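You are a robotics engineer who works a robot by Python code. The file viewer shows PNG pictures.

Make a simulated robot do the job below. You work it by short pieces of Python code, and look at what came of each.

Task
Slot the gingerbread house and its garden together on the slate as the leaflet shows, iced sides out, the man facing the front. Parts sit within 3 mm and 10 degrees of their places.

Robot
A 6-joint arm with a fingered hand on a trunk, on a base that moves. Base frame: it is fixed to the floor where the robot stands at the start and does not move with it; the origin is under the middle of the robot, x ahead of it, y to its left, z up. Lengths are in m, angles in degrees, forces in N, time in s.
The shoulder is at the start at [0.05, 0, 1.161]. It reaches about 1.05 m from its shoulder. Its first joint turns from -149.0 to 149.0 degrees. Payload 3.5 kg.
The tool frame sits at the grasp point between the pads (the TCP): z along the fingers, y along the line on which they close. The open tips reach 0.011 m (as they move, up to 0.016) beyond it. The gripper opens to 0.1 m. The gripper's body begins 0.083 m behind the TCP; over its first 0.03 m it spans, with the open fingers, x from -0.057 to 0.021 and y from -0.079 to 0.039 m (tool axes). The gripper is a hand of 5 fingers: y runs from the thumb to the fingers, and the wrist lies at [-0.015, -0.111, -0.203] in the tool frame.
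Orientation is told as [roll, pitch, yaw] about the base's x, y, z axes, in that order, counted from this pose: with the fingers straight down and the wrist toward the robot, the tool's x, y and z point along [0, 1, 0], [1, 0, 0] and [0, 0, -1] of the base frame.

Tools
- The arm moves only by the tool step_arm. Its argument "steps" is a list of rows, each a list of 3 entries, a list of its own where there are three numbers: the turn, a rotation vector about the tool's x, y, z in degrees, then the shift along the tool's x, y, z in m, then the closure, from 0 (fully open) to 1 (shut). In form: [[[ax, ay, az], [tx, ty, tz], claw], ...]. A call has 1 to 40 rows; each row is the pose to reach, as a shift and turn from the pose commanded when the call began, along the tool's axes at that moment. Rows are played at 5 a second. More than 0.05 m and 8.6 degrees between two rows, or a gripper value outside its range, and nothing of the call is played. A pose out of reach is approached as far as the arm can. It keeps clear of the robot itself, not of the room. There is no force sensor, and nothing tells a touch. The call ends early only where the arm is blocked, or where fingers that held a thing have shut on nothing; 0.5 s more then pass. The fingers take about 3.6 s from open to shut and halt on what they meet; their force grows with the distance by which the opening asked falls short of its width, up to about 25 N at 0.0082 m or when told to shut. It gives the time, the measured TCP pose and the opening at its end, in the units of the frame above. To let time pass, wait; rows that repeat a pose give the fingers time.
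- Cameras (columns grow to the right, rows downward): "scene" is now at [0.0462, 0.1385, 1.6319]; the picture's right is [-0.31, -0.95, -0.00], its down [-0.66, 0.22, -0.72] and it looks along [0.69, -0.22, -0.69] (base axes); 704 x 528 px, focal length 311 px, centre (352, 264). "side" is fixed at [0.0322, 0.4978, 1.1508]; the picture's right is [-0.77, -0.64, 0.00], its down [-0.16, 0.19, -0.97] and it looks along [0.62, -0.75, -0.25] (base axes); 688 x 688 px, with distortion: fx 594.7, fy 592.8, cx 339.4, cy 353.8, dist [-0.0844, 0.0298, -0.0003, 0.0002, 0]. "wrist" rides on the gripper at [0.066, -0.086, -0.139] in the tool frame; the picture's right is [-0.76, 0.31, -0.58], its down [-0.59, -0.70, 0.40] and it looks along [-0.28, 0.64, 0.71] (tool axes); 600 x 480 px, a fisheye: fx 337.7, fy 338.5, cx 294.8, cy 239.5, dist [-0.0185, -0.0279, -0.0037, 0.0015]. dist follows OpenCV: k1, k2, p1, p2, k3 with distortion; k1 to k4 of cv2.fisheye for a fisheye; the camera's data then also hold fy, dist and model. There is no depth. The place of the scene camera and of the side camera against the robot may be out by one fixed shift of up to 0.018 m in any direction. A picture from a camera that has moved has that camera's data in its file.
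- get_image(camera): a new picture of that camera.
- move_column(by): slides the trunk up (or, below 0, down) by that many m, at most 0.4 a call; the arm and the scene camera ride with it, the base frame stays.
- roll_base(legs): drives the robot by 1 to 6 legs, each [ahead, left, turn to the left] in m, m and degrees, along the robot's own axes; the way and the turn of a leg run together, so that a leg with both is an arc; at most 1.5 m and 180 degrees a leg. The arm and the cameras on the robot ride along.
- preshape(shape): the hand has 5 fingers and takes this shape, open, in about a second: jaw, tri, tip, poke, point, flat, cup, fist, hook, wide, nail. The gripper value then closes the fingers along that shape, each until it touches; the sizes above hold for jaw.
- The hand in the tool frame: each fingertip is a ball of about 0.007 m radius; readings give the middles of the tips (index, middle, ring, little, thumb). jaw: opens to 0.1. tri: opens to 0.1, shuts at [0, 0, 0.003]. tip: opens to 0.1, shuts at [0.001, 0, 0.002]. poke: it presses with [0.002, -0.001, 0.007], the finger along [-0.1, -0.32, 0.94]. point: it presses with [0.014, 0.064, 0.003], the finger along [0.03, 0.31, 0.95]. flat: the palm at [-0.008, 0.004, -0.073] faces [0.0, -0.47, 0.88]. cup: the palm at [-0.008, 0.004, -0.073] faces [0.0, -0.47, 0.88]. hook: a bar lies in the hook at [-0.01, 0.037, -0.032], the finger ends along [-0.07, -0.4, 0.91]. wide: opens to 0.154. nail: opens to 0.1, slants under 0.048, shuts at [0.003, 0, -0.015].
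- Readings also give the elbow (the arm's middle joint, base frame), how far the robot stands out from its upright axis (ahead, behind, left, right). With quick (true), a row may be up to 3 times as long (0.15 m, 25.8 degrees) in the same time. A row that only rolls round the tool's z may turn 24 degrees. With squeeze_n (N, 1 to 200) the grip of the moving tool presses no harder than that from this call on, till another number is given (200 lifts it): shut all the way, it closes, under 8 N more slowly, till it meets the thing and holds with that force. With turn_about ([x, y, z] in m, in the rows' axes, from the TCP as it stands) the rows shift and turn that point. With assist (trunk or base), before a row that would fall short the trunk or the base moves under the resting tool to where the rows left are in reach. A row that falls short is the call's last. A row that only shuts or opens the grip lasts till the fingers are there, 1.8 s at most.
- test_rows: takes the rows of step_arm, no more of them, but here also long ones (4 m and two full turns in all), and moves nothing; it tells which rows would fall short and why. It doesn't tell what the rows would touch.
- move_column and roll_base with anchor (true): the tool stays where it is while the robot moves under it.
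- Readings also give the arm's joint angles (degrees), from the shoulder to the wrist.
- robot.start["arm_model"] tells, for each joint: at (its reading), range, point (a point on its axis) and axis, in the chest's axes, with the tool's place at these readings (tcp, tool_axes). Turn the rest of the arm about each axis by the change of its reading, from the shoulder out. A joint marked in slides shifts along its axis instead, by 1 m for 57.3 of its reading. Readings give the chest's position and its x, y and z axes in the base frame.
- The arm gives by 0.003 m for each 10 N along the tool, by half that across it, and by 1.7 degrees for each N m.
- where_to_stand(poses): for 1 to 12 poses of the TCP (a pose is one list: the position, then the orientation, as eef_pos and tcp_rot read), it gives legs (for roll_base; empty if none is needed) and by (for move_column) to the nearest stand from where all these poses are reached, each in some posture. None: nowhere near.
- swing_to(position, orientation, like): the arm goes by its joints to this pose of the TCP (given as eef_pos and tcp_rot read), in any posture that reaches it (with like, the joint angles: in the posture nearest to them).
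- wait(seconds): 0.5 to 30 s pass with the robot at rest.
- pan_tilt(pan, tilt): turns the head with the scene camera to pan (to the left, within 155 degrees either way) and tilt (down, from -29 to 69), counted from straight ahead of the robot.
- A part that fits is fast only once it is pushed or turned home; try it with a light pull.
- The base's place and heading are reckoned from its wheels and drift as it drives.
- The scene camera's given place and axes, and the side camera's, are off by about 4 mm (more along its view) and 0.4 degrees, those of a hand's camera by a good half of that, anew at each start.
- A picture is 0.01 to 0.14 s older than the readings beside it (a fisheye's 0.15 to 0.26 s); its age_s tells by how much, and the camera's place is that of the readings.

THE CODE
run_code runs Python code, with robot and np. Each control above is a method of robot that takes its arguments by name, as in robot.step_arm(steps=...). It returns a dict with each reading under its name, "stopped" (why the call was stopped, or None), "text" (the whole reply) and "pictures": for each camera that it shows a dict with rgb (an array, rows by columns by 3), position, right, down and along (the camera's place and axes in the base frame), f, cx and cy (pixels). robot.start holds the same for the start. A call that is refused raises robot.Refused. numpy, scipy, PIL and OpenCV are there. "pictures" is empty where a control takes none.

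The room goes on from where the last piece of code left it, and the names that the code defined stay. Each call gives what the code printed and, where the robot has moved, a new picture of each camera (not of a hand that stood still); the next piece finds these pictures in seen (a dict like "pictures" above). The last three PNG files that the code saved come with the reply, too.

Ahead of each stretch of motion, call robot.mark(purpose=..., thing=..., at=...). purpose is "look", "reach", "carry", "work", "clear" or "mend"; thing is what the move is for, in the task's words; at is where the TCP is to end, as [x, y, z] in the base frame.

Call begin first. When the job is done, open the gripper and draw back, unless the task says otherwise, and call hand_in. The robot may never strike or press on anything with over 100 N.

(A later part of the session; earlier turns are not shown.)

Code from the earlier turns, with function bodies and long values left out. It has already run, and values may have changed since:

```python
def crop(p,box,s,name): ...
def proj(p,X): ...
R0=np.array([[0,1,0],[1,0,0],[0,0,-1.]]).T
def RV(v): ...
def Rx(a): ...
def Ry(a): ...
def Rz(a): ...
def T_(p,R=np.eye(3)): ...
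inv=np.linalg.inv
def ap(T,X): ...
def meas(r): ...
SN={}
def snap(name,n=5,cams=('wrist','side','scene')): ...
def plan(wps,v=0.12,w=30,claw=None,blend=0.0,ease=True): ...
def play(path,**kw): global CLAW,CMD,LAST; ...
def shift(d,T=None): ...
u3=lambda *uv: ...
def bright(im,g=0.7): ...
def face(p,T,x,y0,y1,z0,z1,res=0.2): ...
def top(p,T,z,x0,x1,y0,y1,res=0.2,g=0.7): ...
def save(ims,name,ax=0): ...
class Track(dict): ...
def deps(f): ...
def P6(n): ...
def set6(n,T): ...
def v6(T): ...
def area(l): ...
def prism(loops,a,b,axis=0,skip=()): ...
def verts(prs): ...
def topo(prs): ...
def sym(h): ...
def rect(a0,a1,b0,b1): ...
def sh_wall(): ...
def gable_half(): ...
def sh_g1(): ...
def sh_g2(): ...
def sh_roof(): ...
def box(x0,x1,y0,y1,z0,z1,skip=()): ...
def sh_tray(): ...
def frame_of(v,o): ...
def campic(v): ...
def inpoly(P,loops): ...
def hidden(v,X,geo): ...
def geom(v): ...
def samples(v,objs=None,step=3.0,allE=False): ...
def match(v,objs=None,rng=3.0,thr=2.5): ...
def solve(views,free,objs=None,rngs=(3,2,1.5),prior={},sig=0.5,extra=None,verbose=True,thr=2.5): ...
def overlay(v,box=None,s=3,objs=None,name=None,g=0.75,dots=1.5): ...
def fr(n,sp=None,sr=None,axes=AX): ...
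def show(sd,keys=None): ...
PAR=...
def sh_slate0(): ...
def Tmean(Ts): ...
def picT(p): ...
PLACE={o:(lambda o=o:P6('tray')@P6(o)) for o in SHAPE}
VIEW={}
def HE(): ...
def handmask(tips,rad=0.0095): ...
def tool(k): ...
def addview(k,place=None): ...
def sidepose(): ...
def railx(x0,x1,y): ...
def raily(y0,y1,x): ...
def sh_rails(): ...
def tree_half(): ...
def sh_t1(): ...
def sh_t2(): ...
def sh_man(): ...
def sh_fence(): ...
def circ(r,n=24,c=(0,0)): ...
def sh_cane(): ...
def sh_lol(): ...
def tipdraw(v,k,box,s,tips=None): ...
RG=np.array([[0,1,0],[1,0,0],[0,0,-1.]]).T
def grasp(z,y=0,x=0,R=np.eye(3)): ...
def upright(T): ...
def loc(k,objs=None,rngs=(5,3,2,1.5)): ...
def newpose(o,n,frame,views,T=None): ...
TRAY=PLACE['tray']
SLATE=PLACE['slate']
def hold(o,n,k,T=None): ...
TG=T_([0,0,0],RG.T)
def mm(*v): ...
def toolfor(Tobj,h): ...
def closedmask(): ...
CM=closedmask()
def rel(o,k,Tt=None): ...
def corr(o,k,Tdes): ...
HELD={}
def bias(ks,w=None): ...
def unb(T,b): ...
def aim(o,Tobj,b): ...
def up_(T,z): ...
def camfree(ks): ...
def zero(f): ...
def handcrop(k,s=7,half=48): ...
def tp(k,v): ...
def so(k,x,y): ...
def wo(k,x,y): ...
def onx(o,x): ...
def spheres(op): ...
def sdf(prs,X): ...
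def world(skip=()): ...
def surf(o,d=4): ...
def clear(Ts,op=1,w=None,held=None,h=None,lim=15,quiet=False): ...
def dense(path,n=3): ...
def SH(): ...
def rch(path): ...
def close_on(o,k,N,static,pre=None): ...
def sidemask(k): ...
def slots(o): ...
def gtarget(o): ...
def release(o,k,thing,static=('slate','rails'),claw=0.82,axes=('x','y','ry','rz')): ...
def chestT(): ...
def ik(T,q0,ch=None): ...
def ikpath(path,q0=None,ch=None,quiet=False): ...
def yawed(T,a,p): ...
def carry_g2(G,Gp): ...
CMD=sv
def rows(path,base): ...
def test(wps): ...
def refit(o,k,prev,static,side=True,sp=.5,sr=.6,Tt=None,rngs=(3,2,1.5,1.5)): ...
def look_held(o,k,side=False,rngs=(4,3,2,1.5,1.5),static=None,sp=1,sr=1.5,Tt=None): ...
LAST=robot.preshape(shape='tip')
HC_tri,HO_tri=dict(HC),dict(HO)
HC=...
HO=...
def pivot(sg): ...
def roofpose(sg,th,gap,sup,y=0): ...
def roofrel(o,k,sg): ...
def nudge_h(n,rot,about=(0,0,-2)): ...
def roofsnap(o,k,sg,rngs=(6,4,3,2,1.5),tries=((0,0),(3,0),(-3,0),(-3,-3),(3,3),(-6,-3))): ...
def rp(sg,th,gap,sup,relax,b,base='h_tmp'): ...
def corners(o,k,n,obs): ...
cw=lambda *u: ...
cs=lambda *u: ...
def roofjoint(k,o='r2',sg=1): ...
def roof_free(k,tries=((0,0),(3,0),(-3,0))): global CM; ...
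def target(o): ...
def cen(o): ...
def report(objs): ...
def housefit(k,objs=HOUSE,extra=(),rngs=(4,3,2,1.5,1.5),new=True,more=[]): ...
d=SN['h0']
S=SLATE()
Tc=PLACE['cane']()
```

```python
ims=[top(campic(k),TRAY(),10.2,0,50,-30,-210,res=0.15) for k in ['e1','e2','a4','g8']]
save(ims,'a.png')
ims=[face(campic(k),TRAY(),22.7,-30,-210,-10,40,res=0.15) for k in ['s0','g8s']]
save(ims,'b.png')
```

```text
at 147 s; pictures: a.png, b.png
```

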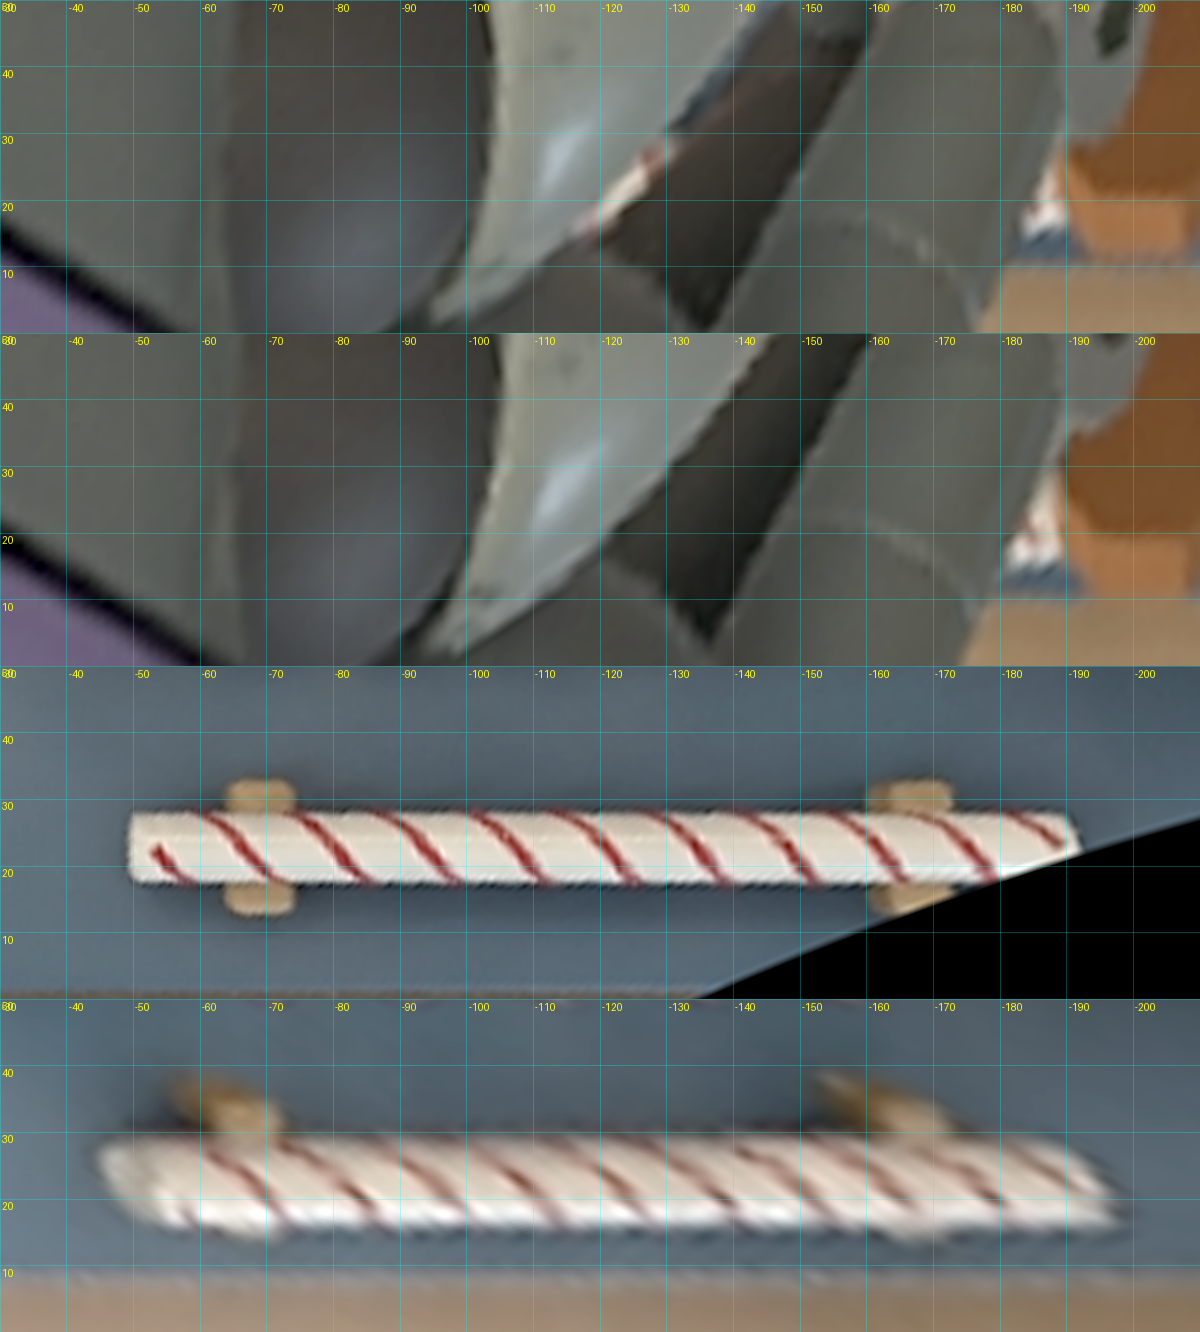

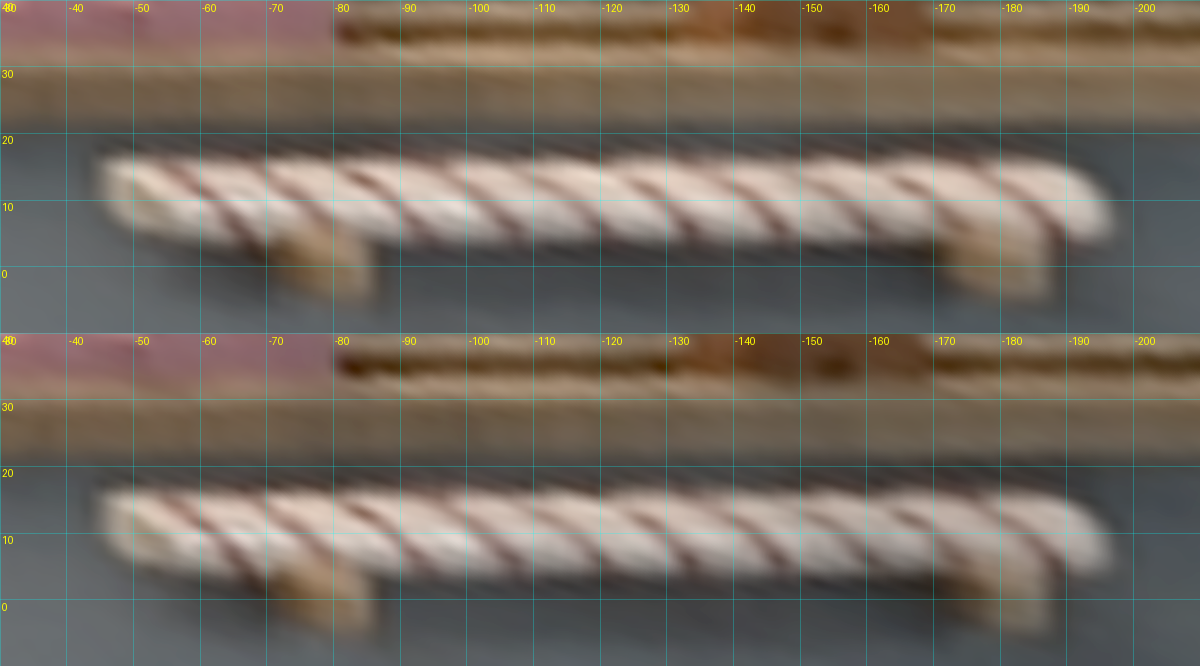

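```python
HC_tip,HO_tip=dict(HC),dict(HO); print(HC_tip); print(HO_tip)
print({k:round(v,2) for k,v in PAR.items() if k.startswith('st')})
print(LAST['text'][:1500])
HC,HO=dict(HC_tri),dict(HO_tri)
Tc=PLACE['cane'](); print(v6(Tc))
for a in (0,-8,-12,-16):
    G=upright(Tc)@T_([0,0,0],Ry(a))@grasp(4.3,0,1.2)
    print(a,v6(G),G[:3,2].round(2)); clear(G,op=1.15,lim=25)
```

```text
{'i': [(10, 27, -78, 10), (4.5, 22.5, -34.5, 9.5), (2, 19, -11, 7), (0, 17, 3.6, 7)], 'm': [(-9, 29, -77, 10), (-9, 20, -32, 9.5), (-9, -14, -46, 7.5)], 'r': [(-27, 25, -79, 10), (-25, 16, -38, 9.5), (-23, -18, -48, 7.5)], 'l': [(-45, 17, -82, 10), (-41, 9, -45, 9.5), (-32, -17, -57, 7.5)], 't': [(0, -24, -88, 14), (1, -33, -49, 12), (1, -21, -16, 9.5), (1, -8.5, 3, 7.5)]}
{'i': [(10, 27, -78, 10), (5, 22, -34.5, 9.5), (2.5, 18, -11, 7), (1, 15.8, 3, 7)], 'm': [(-9, 29, -77, 10), (-9, 27, -31, 9.5), (-8, -12, -33, 7.5)], 'r': [(-27, 25, -79, 10), (-25, 21.6, -36.4, 9.5), (-23.5, -17, -41, 7.5)], 'l': [(-45, 17, -82, 10), (-41, 14, -43, 9.5), (-33, -16, -49.5, 7.5)], 't': [(0, -24, -88, 14), (1, -38.6, -49, 12), (0, -29, -15.2, 9.5), (0, -16.2, 2.5, 7.5)]}
{}
clock: 146.5
eef_pos: [0.7728, 0.1298, 0.9443]
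tcp_rot: [2.6, 40.5, -89.5]
finger_gap: 0.0124
shape: tip
fingertips: [[0.0015, 0.014, 0.0035], [-0.0081, -0.0126, -0.0338], [-0.0231, -0.018, -0.0424], [-0.0333, -0.0162, -0.05], [0.0005, -0.0138, 0.0029]]
joint angles: [-7.6, 86.4, 0.0, 7.9, 3.2, -84.0, 98.5]
elbow: [0.6481, 0.0696, 1.1802]
joints allow a turn about the tool's z of: [60.0, -230.0]
trunk travel left (down, up): [-0.706, 0.004]
robot x, y, heading: [0.085, -0.004, 0.3]
stands out: [0.765, 0.318, 0.31, 0.31]
chest position: [0.0865, 0.0002, 1.21]
chest axes: [[1.0, 0.0009, -0.0009], [-0.0009, 1.0, -0.0009], [0.0009, 0.0009, 1.0]]
head pan, tilt: [-18.2, 43.8]
[ 607.03 -242.95  818.31    0.      0.     -2.38]
0 [ 608.23 -243.    822.61  180.      0.     87.62] [ 0.  0. -1.]
clear 1 {'tray': (3.2, 'm3.0', 0), 'fence': (-0.5, 'm1.3', 0), 'cane': (4.6, 't3.0', 0), 'table': (11.6, 'm3.0', 0)}
-8 [ 607.62 -242.97  822.73  172.      0.     87.62] [ 0.14 -0.01 -0.99]
clear 1 {'tray': (1.9, 't3.0', 0), 'fence': (5.2, 'm1.3', 0), 'cane': (4.5, 't3.0', 0), 'table': (10.3, 't3.0', 0)}
-12 [ 607.31 -242.96  822.76  168.      0.     87.62] [ 0.21 -0.01 -0.98]
clear 1 {'tray': (0.7, 't3.0', 0), 'fence': (7.8, 'm1.5', 0), 'cane': (4.6, 't3.0', 0), 'table': (9.1, 't3.0', 0)}
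-16 [ 607.   -242.95  822.77  164.     -0.     87.62] [ 0.28 -0.01 -0.96]
clear 1 {'tray': (-0.4, 't3.0', 0), 'fence': (10.6, 'm1.5', 0), 'cane': (4.6, 't3.0', 0), 'table': (7.9, 't3.0', 0)}
at 147 s; pictures: none, as the robot has not moved
```

```python
T1=T_(CMD[:3,3]+[0,-0.01,0.055],RV(np.array([-1.,0,0])*14)@CMD[:3,:3]); print(v6(CMD),v6(T1),T1[:3,2].round(2))
HC,HO=dict(HC_tip),dict(HO_tip)
pth=plan([T1],v=0.12,w=30); res=clear(dense(pth),op=1); rch(pth)
assert T1[2,2]<CMD[2,2] and test(pth)
robot.mark(purpose='clear',thing='roof of the gingerbread house',at=T1[:3,3].tolist())
play(pth)
HC,HO=dict(HC_tri),dict(HO_tri)
G=upright(PLACE['cane']())@T_([0,0,0],Ry(-7))@grasp(4.5,0,1.2)
robot.mark(purpose='reach',thing='candy cane',at=G[:3,3].tolist())
LAST=robot.roll_base(legs=[[-0.085,0,0]]); print(LAST['text'][:900])
LAST=robot.preshape(shape='tri'); CLAW=0; print(LAST['text'][:900])
CMD=meas(LAST); STATION=2
```

```text
[ 772.9   129.    943.72 -139.56   -1.65   -1.28] [ 772.9   119.    998.72 -153.56   -1.91   -0.84] [ 0.04  0.44 -0.89]
clear 12 {'r1': (13.0, 'i3.0', 0), 'r2': (14.7, 'i3.0', 0)}
L 0.621 0.627 j5 85.4 92.2 n 4
every row is in reach
t 147.9 pos [0.7725, 0.1201, 1.0] rot [2.2, 26.5, -89.8] err mm [-0.4  1.1  1.3] deg [ 0.08 -0.06  0.06] gap 0.0117 q [-11.8, 92.0, 0.0, 8.4, -10.7, -92.3, 102.4] chest 1.21 stopped None
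clock: 149.3
eef_pos: [0.689, 0.1211, 0.999]
tcp_rot: [2.2, 26.5, -89.9]
finger_gap: 0.0117
shape: tip
fingertips: [[0.0015, 0.014, 0.0035], [-0.0081, -0.0126, -0.0338], [-0.0242, -0.0168, -0.0409], [-0.0329, -0.0161, -0.0484], [0.0005, -0.0138, 0.0029]]
joint angles: [-11.8, 92.0, 0.0, 8.4, -10.7, -92.3, 102.4]
elbow: [0.5664, 0.1073, 1.2284]
trunk travel left (down, up): [-0.705, 0.005]
robot x, y, heading: [-0.0014, 0.0016, -0.0]
stands out: [0.765, 0.31, 0.31, 0.31]
chest position: [0.002, 0.0019, 1.2085]
chest axes: [[1.0, -0.0004, -0.0007], [0.0004, 1.0, -0.0009], [0.0007, 0.0009, 1.0]]
head pan, tilt: [-18.2, 43.8]
clock: 150.2
eef_pos: [0.6894, 0.121, 0.9989]
tcp_rot: [2.2, 26.5, -89.9]
finger_gap: 0.0976
shape: tri
fingertips: [[0.0078, 0.0549, -0.0004], [-0.0084, 0.0509, 0.0044], [-0.0242, -0.0168, -0.0409], [-0.0329, -0.0161, -0.0484], [0.0007, -0.0561, 0.0025]]
joint angles: [-11.8, 92.0, 0.0, 8.4, -10.7, -92.3, 102.4]
elbow: [0.5664, 0.1073, 1.2284]
trunk travel left (down, up): [-0.705, 0.005]
robot x, y, heading: [-0.0012, 0.0016, -0.0]
stands out: [0.766, 0.31, 0.31, 0.31]
chest position: [0.0025, 0.0019, 1.2085]
chest axes: [[1.0, -0.0005, -0.0009], [0.0005, 1.0, -0.0009], [0.0009, 0.0009, 1.0]]
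head pan, tilt: [-18.2, 43.8]
at 150 s; pictures: scene, wrist, side
```

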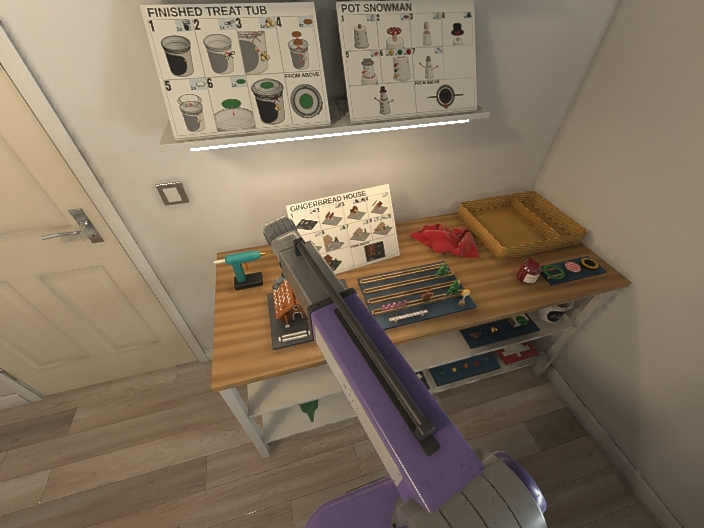

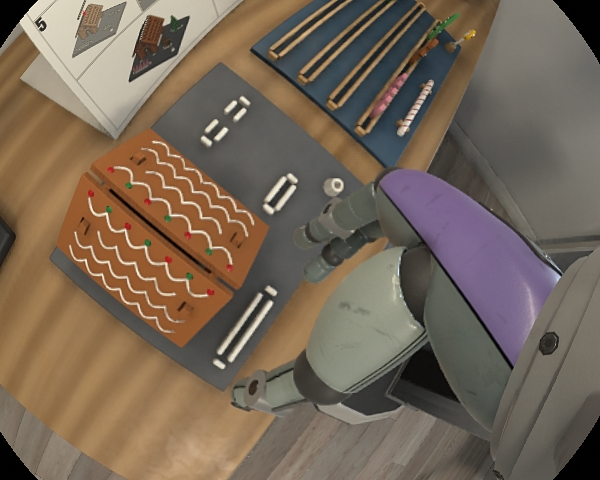

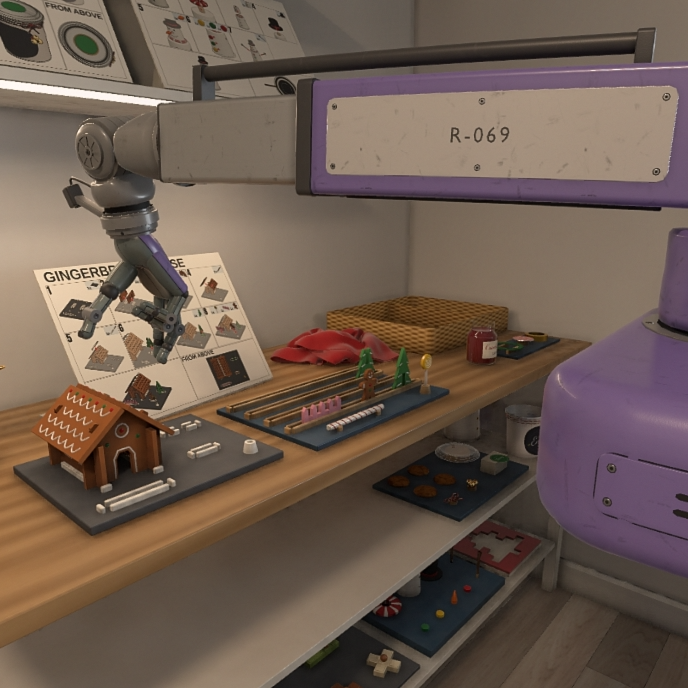

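```python
snap('h1'); addview('h1')
HOUSE=['w1','w2','g1','g2','r1','r2']
loc('h1',objs=['slate','rails','tray']+HOUSE,rngs=(7,5,3,2,1.5))
for k in ['g8','g3','f3','f1','g1','d3','e3']: print(k,v6(T_(tool(k)[:3,3]-SN[k]['meas'][:3,3],tool(k)[:3,:3]@SN[k]['meas'][:3,:3].T)))
overlay('h1',(40,0,500,400),2.6,name='a.png')
ims=[top(campic(k),SLATE(),16,-110,-60,-90,-140,res=0.125) for k in ['h1','d3','d4']]
ims2=[top(campic(k),SLATE(),16,-110,-60,-90,-140,res=0.125) for k in ['f3','f8','g5']]
save([np.concatenate(ims,1),np.concatenate(ims2,1)],'b.png')
save([face(campic(k),SLATE(),-85,-90,-140,-10,30,res=0.125) for k in ['h1s','s0']],'c.png',1)
```

```text
h1:1137/0.16
h1 vis-meas [-1.15 -1.75 -0.38  0.    0.05  0.11] vis-cmd [-1.15 -1.75 -0.38  0.    0.05  0.11]
g8 [-0.7  -1.38 -1.25 -0.02  0.13  0.01]
g3 [-0.11 -0.29 -0.08 -0.09  0.06 -0.01]
f3 [ 1.15 -2.09  0.5   0.27  0.01 -0.16]
f1 [ 0.77  1.5  -0.67  0.05  0.02  0.06]
g1 [ 1.04 -0.72 -0.43 -0.15 -0.04 -0.01]
d3 [-1.35  0.17  0.89 -0.08  0.06 -0.12]
e3 [ 0.12 -0.2   0.19 -0.09  0.    0.06]
at 150 s; pictures: a.png, b.png, c.png
```

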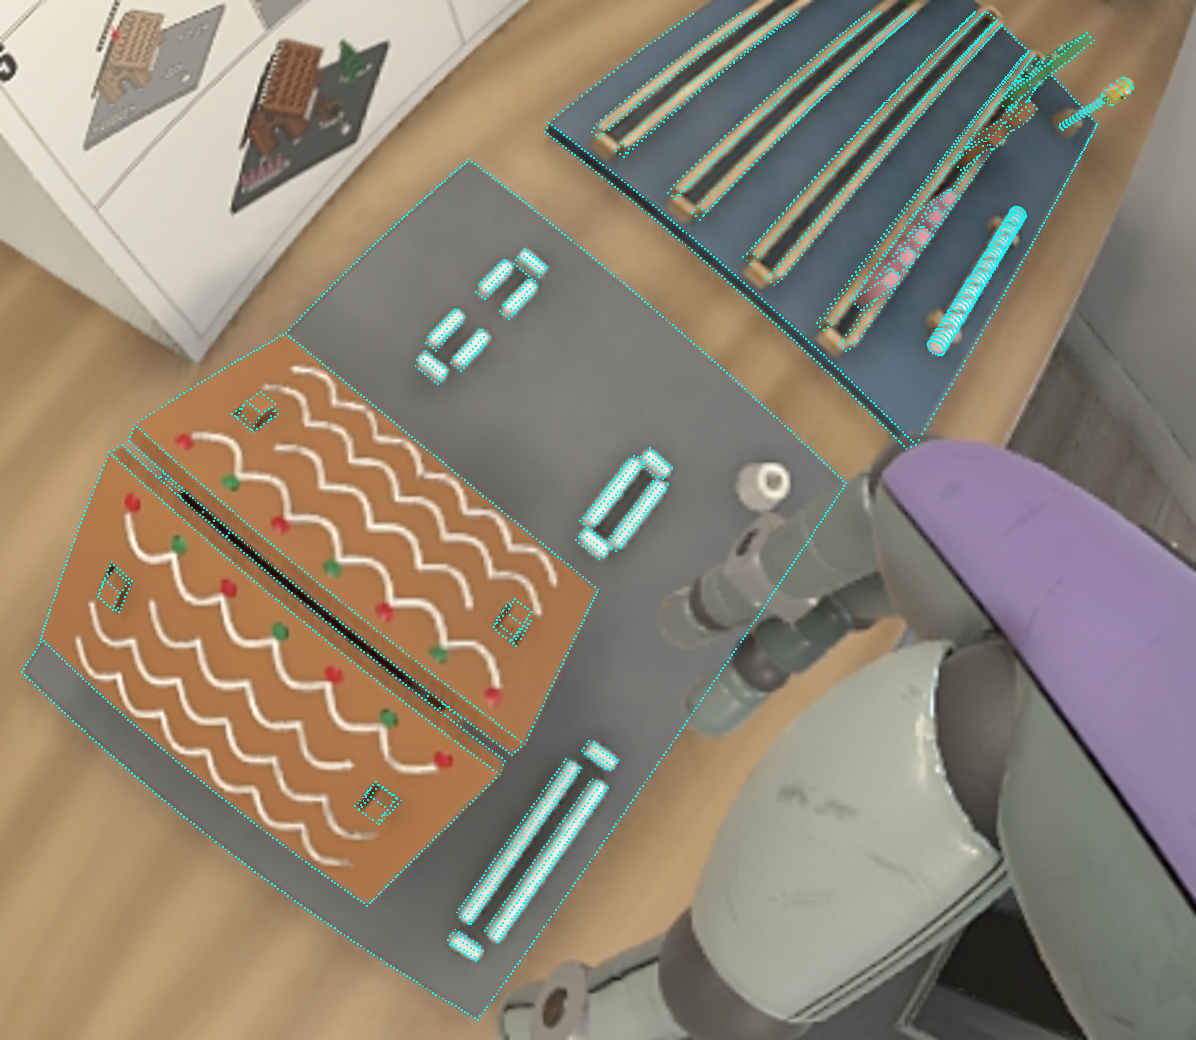

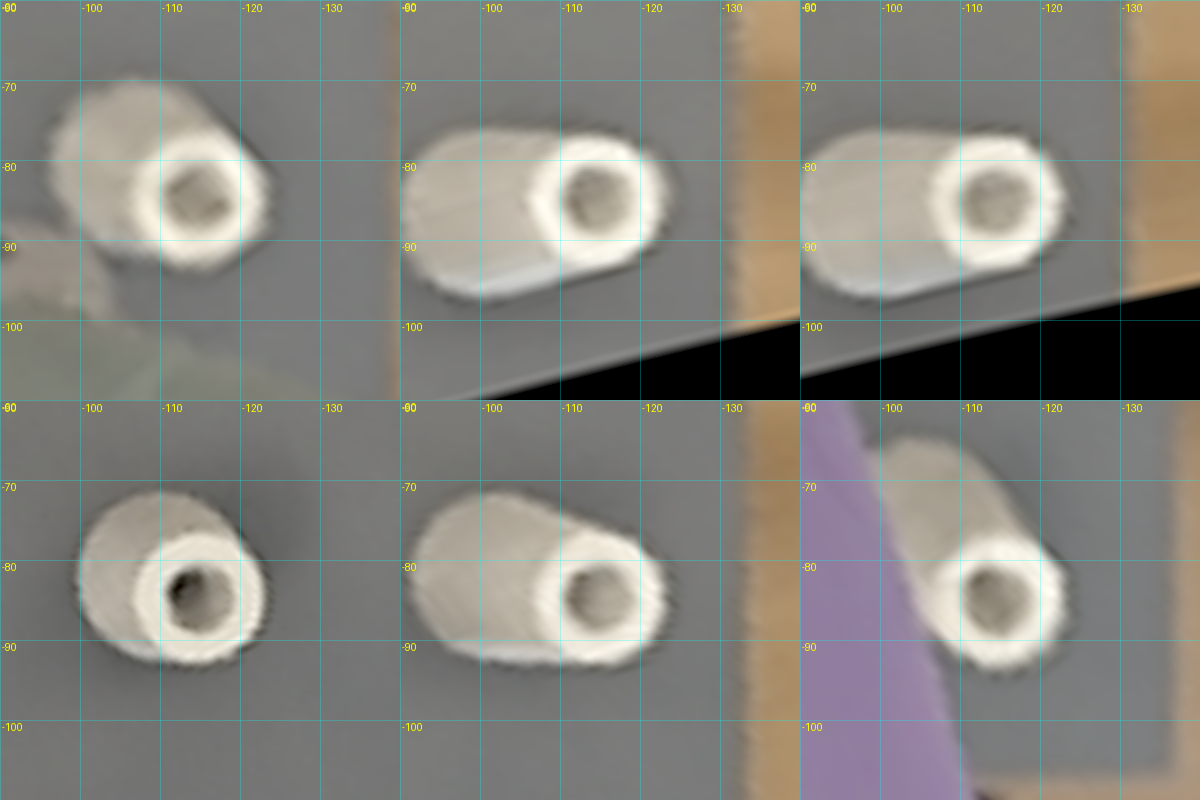

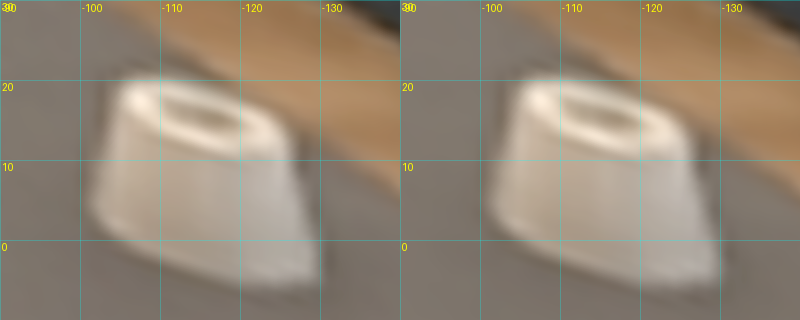

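```python
PAR.update(lx=-84.8,ly=-114.8)
_t2=target
def target(o):
    p=PAR
    if o=='cane': return SLATE()@T_(mm(p['hx'],53.8,105.1),Rz(90))
    if o=='lol': return SLATE()@T_(mm(p['lx'],p['ly'],p['sL']))
    if o=='t2': return SLATE()@T_(mm(p['tx'],p['ty'],0),Rz(90))
    return _t2(o)
b=(mm(-0.3,-0.7,0),np.zeros(3))
H=unb(up_(G,22),b)
V=unb(shift(mm(0,15,95),G),b)
pth=plan([(V,0.8),(H,0.8)],v=[0.16,0.10],w=36,blend=0.35); rch(pth); ikpath(pth); res=clear(dense(pth),op=1.2); ok=test(pth)
assert ok and all(v[0]>5 for v in res.values())
play(pth); print(LAST['fingertips'])
snap('h2'); addview('h2'); loc('h2',objs=['tray','slate','rails','fence','man'])
overlay('h2',(0,60,480,480),2.5,objs=['tray','slate','fence','man'],name='a.png')
```

```text
L 0.483 0.618 j5 35.3 90.5 n 18
end q [ 31.2  70.3   2.4  35.5 -35.4 -51.7] margin [115.8  32.3   0.2 128.5  24.5  73.4] maxstep 16.0
clear 54 {}
every row is in reach
t 155.0 pos [0.6073, -0.2438, 0.8457] rot [-0.1, -7.1, -2.6] err mm [-0.7 -1.5  0.8] deg [-0.1  -0.1  -0.23] gap 0.02 q [31.1, 70.2, 0.0, 2.3, 35.3, -35.1, -51.4] chest 1.2092 stopped None
[[0.0078, 0.016, 0.005], [-0.0093, 0.0175, 0.004], [-0.0242, -0.0168, -0.0409], [-0.0343, -0.0159, -0.0489], [-0.0005, -0.019, 0.0022]]
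h2:863/0.19
h2 vis-meas [ 1.35  0.62 -0.12  0.01  0.15  0.12] vis-cmd [ 0.67 -0.9   0.66 -0.1   0.05 -0.11]
at 155 s; pictures: scene, wrist, side, a.png
```

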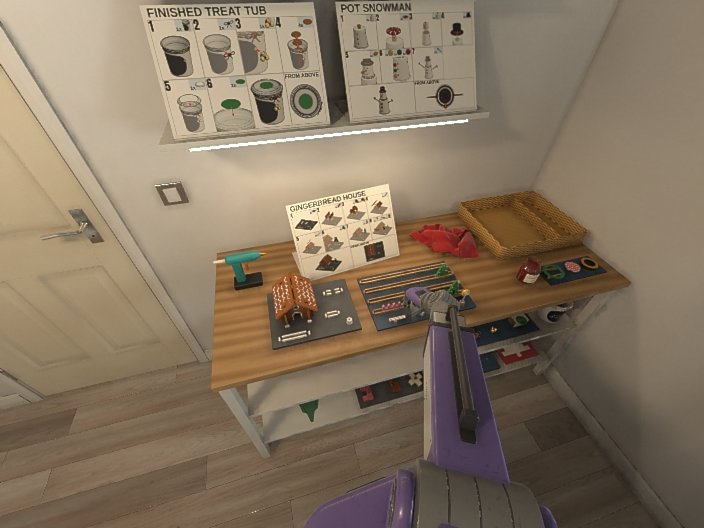

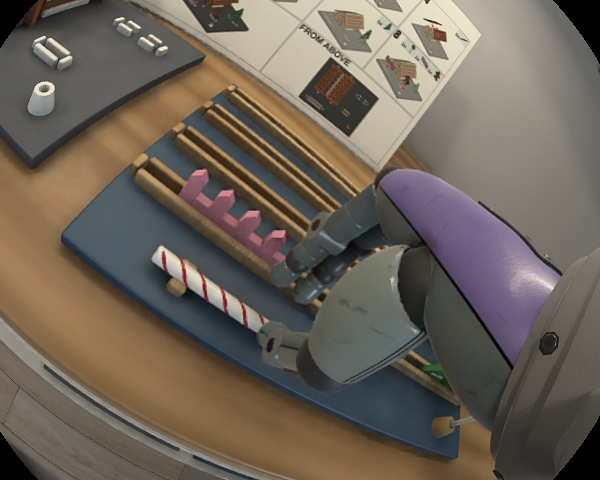

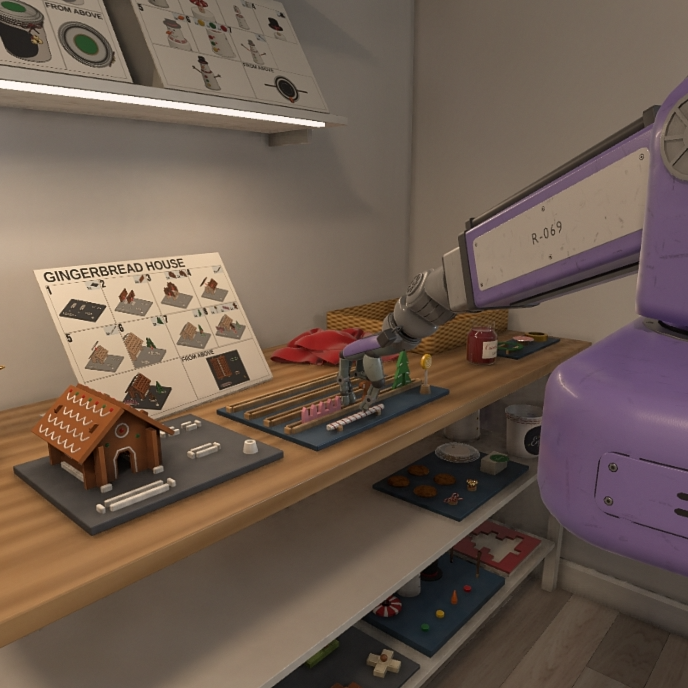

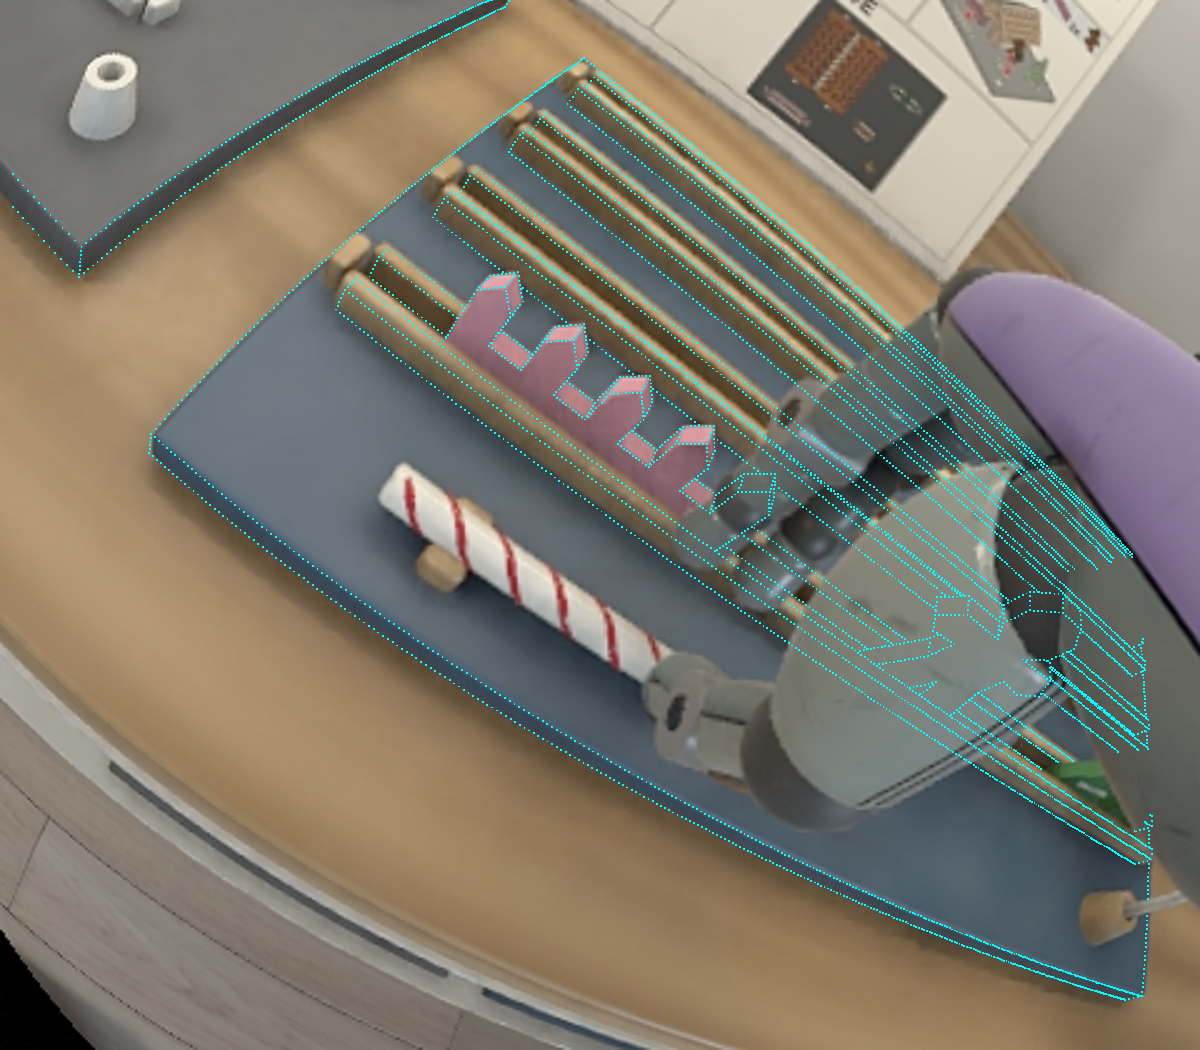

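```python
b=bias(['h2'])
pth=plan([unb(G,b)],v=0.04); res=clear([G],op=1.2); assert test(pth)
play(pth+[(pth[-1][0],1.0)],squeeze_n=6); print(LAST['fingertips'])
snap('h3'); addview('h3'); VIEW['h3']['mask']=CM; loc('h3',objs=['tray','slate','rails','fence'])
print(v6(inv(G)@tool('h3')))
print((ap(inv(PLACE['cane']())@tool('h3'),SN['h3']['tips'])*1000).round(1))
save([top(campic('h3'),TRAY(),10,0,50,-30,-210,res=0.15),face(campic('h3s'),TRAY(),22.7,-30,-210,-10,40,res=0.15)],'a.png')
```

```text
clear 1 {'tray': (2.4, 't3.0', 0), 'fence': (4.3, 'm1.3', 0), 'cane': (4.9, 't3.0', 0), 'table': (10.8, 't3.0', 0)}
every row is in reach
t 157.9 pos [0.6044, -0.2432, 0.8235] rot [0.1, -7.1, -2.2] err mm [-2.6 -1.1  1.2] deg [-0.   -0.05  0.08] gap 0.0114 q [31.3, 67.9, 0.0, 2.7, 37.9, -33.6, -54.9] chest 1.2092 stopped None
[[0.007, 0.0124, 0.0032], [-0.0085, 0.0115, 0.0044], [-0.0228, -0.019, -0.0464], [-0.0308, -0.0171, -0.0571], [-0.0001, -0.0091, 0.002]]
h3:868/0.23
h3 vis-meas [ 1.11  0.39 -0.62 -0.33  0.01  0.16] vis-cmd [-1.49 -0.74  0.62 -0.34 -0.04  0.24]
[ 0.07 -2.16 -0.23 -0.1  -0.19 -0.38]
[[ 11.1   7.1   2.9]
 [ 10.5  -8.4   1.7]
 [-26.  -22.7  48.4]
 [-25.4 -30.7  59.2]
 [-10.3  -0.1   1.5]]
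at 158 s; pictures: scene, wrist, side, a.png
```

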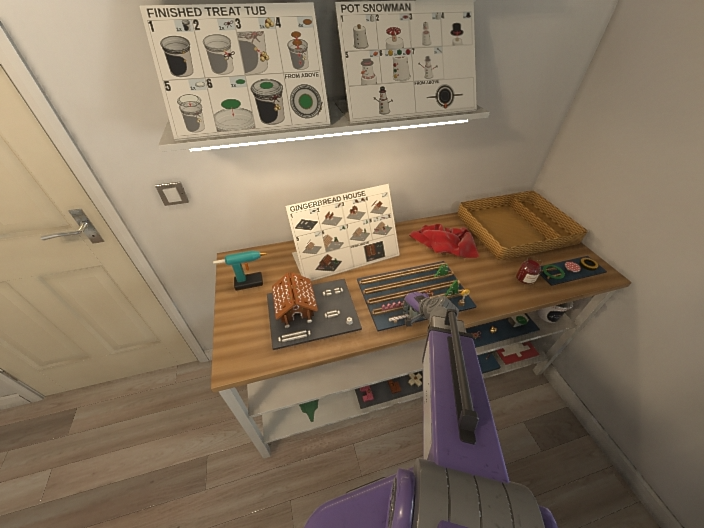

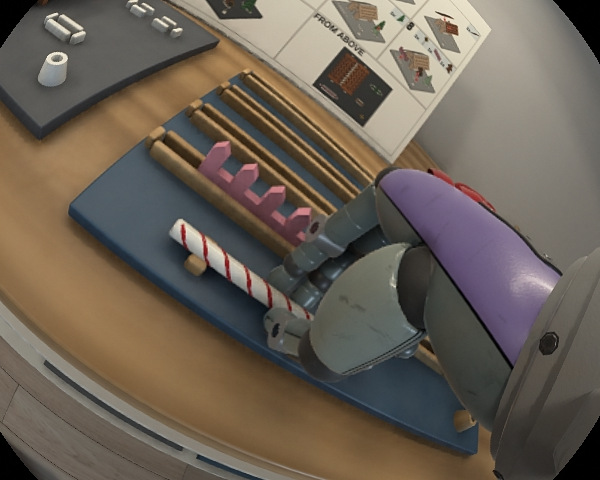

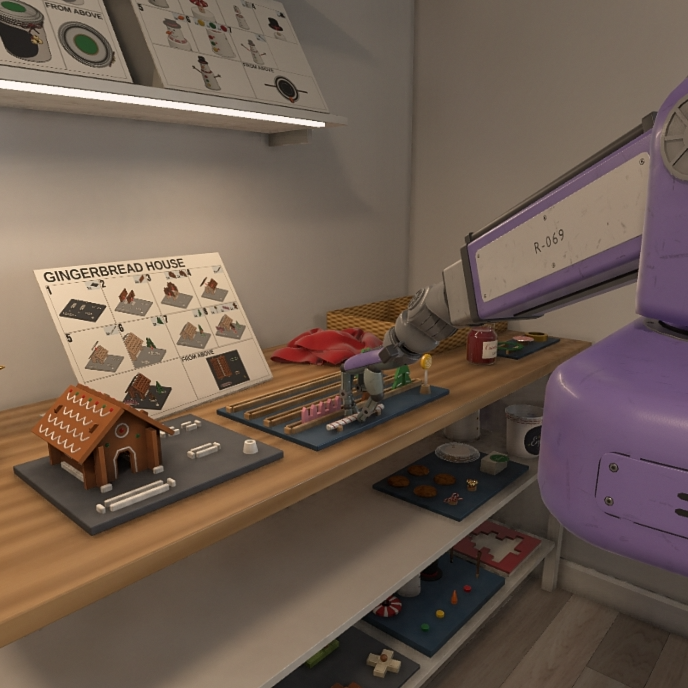

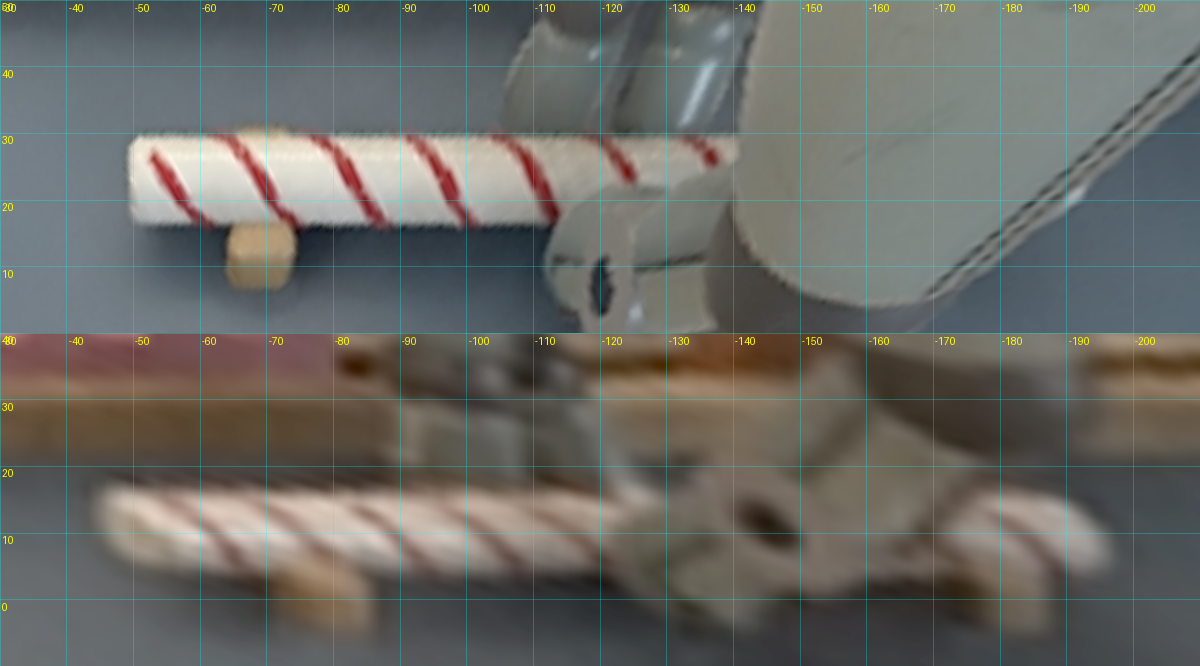

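```python
hold('cane','h_h3','h3',PLACE['cane']()); HELD['cane']='h_h3'; print(v6(P6('h_h3')))
Tt=target('cane')@T_([0,0,0],Ry(2))
b=(mm(-1.2,-0.5,0.5),np.zeros(3))
E=aim('cane',Tt,b); print(v6(E))
w1_=shift(mm(4,0,25)); w2_=yawed(CMD,6,CMD[:3,3]+mm(22,10,90)); w3_=T_(E[:3,3]+mm(-8,-25,48),RV(np.array([0,0,-3.]))@E[:3,:3]); w4_=up_(E,10)
pth=plan([w1_,w2_,w3_,w4_],v=[0.05,0.12,0.16,0.07],w=36,blend=0.3); rch(pth); ikpath(pth); res=clear(dense(pth)[6:],op=0.3,held='cane'); assert test(pth)
robot.mark(purpose='carry',thing='candy cane',at=E[:3,3].tolist())
play(pth); print(LAST['fingertips'])
snap('h4'); addview('h4'); VIEW['h4']['mask']=CM; set6('h_h4',P6('h_h3')); hold('cane','h_h4','h4'); HELD['cane']='h_h4'; VIEW['h4s']['mask']=sidemask('h4')
loc('h4',objs=['slate','rails']+HOUSE); print(rel('cane','h4',Tt))
Tn=VIEW['h4']['objs']['cane']()
def caneview(k):
    Tn=VIEW[k]['objs']['cane'](); ims=[]
    for v in (k,k+'s'):
        p=campic(v); c=ap(inv(Tn),p['position']); a=np.degrees(np.arctan2(c[0],c[2])); print(v,'cam in cane frame',(c*1000).round(0),a)
        ims.append(top(p,Tn@T_([0,0,0],Ry(a)),0,-20,20,90,-90,res=0.15))
    save(ims,'a.png')
caneview('h4')
```

```text
[ 0.95 -0.06 -4.73  0.19  7.1  -0.35]
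[773.04 120.66 919.83 174.9    0.22 177.63]
L 0.522 0.736 j5 33.7 84.3 n 21
end q [  0.7  83.2  14.6  42.4 -83.7 -93.5] margin [116.   30.3   2.4 121.5  30.7  78.5] maxstep 4.2
clear 57 {'cane/g1': (10.3, 56), 'cane/g2': (10.3, 56), 'r1': (6.1, 't3.0', 56), 'cane/r1': (7.3, 56), 'r2': (6.1, 'm3.0', 56), 'cane/r2': (6.7, 56)}
every row is in reach
t 163.1 pos [0.7719, 0.1182, 0.9306] rot [-0.2, -5.1, 87.7] err mm [-1.1 -2.5  0.8] deg [0.   0.02 0.05] gap 0.0113 q [0.9, 83.3, 0.0, 14.5, 42.5, -83.9, -93.5] chest 1.2097 stopped None
[[0.0082, 0.0128, 0.0032], [-0.0091, 0.0103, 0.0031], [-0.0233, -0.0192, -0.0539], [-0.0314, -0.017, -0.0633], [0.0003, -0.0104, 0.0019]]
h4:707/0.20
h4 vis-meas [-0.37  2.37 -0.06 -0.02 -0.03 -0.02] vis-cmd [-1.51 -0.09  0.7  -0.02 -0.01  0.03]
[ 0.03  0.33 10.21 -0.01  0.02  0.03]
h4 cam in cane frame [-105.   66.  131.] -38.58869332417087
h4s cam in cane frame [337. 756. 252.] 53.1840311413888
at 163 s; pictures: scene, wrist, side, a.png
```

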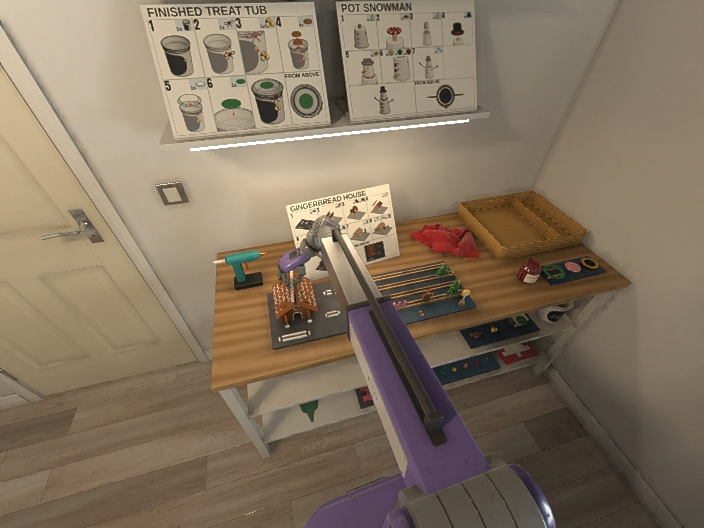

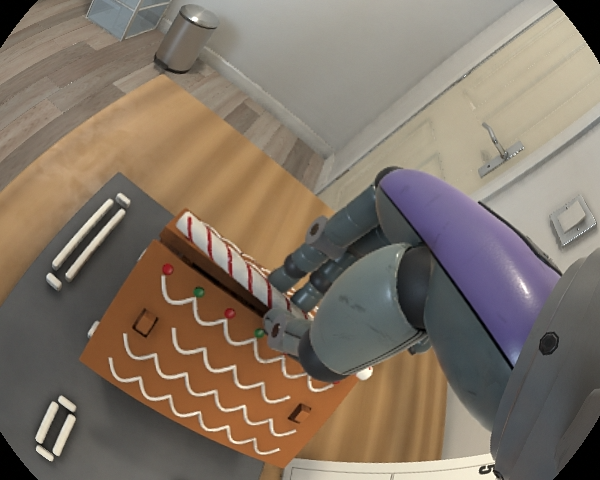

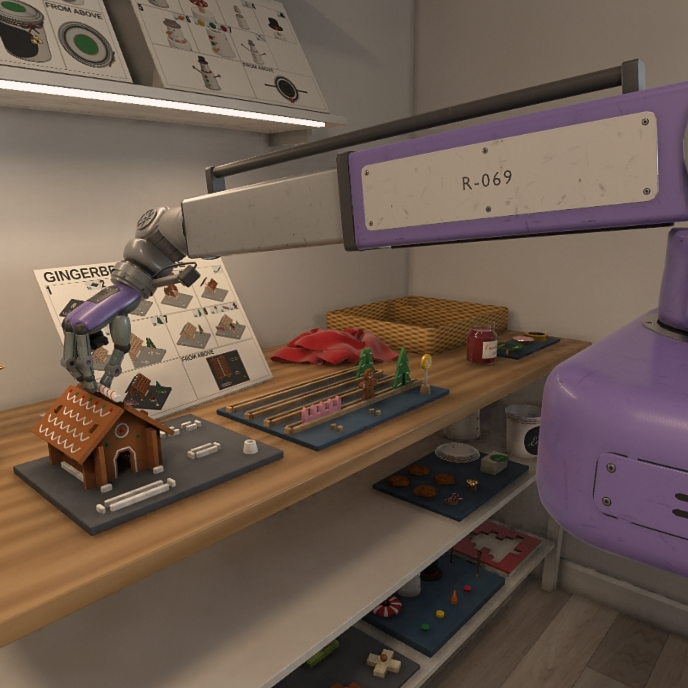

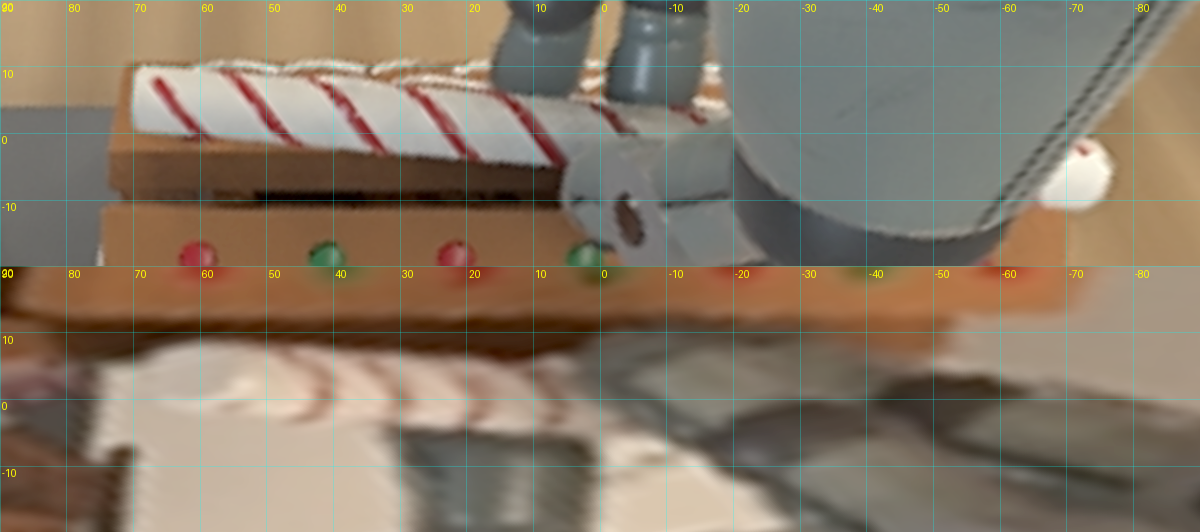

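```python
set6('h_h4',P6('h_h3')@T_(mm(-0.1,0,-0.6),Rz(-5.5)@Rx(0.5))); caneview('h4'); print(rel('cane','h4',Tt))
b=bias(['h4']); 
E0=toolfor(Tt,'h_h4'); tp_=ap(inv(SLATE())@E0,SN['h4']['tips'])*1000; print(tp_.round(1))
for i in (0,1,4):
    print(i,(abs(tp_[i,1]-53.7)-5.55)*np.sin(np.radians(40))+(tp_[i,2]-103.9)*np.cos(np.radians(40)))
clear([up_(E0,2)],op=0.2,held='cane'); clear([up_(E0,2)],op=1,held='cane')
crop(SN['h4']['side'],(40,340,180,450),8,'b.png')
```

```text
h4 cam in cane frame [-110.   57.  131.] -40.06515201808212
h4s cam in cane frame [263. 787. 246.] 46.91221884347632
[-0.07  0.33  9.61  0.49  0.01 -5.47]
[[ 20.4  64.7 108.2]
 [ 37.8  64.  108.2]
 [ 55.   31.1 162.5]
 [ 62.8  33.3 172.2]
 [ 30.6  42.4 107.5]]
0 6.773259558747787
1 6.3428595004369885
4 6.469890027726189
clear 1 {'cane/g1': (2.8, 0), 'cane/g2': (2.8, 0), 'r1': (0.6, 't3.0', 0), 'cane/r1': (1.3, 0), 'r2': (-0.4, 'm3.0', 0), 'cane/r2': (1.2, 0)}
clear 1 {'cane/g1': (2.8, 0), 'cane/g2': (2.8, 0), 'r1': (3.9, 't3.0', 0), 'cane/r1': (1.3, 0), 'r2': (3.2, 'i3.0', 0), 'cane/r2': (1.2, 0)}
at 163 s; pictures: a.png, b.png
```

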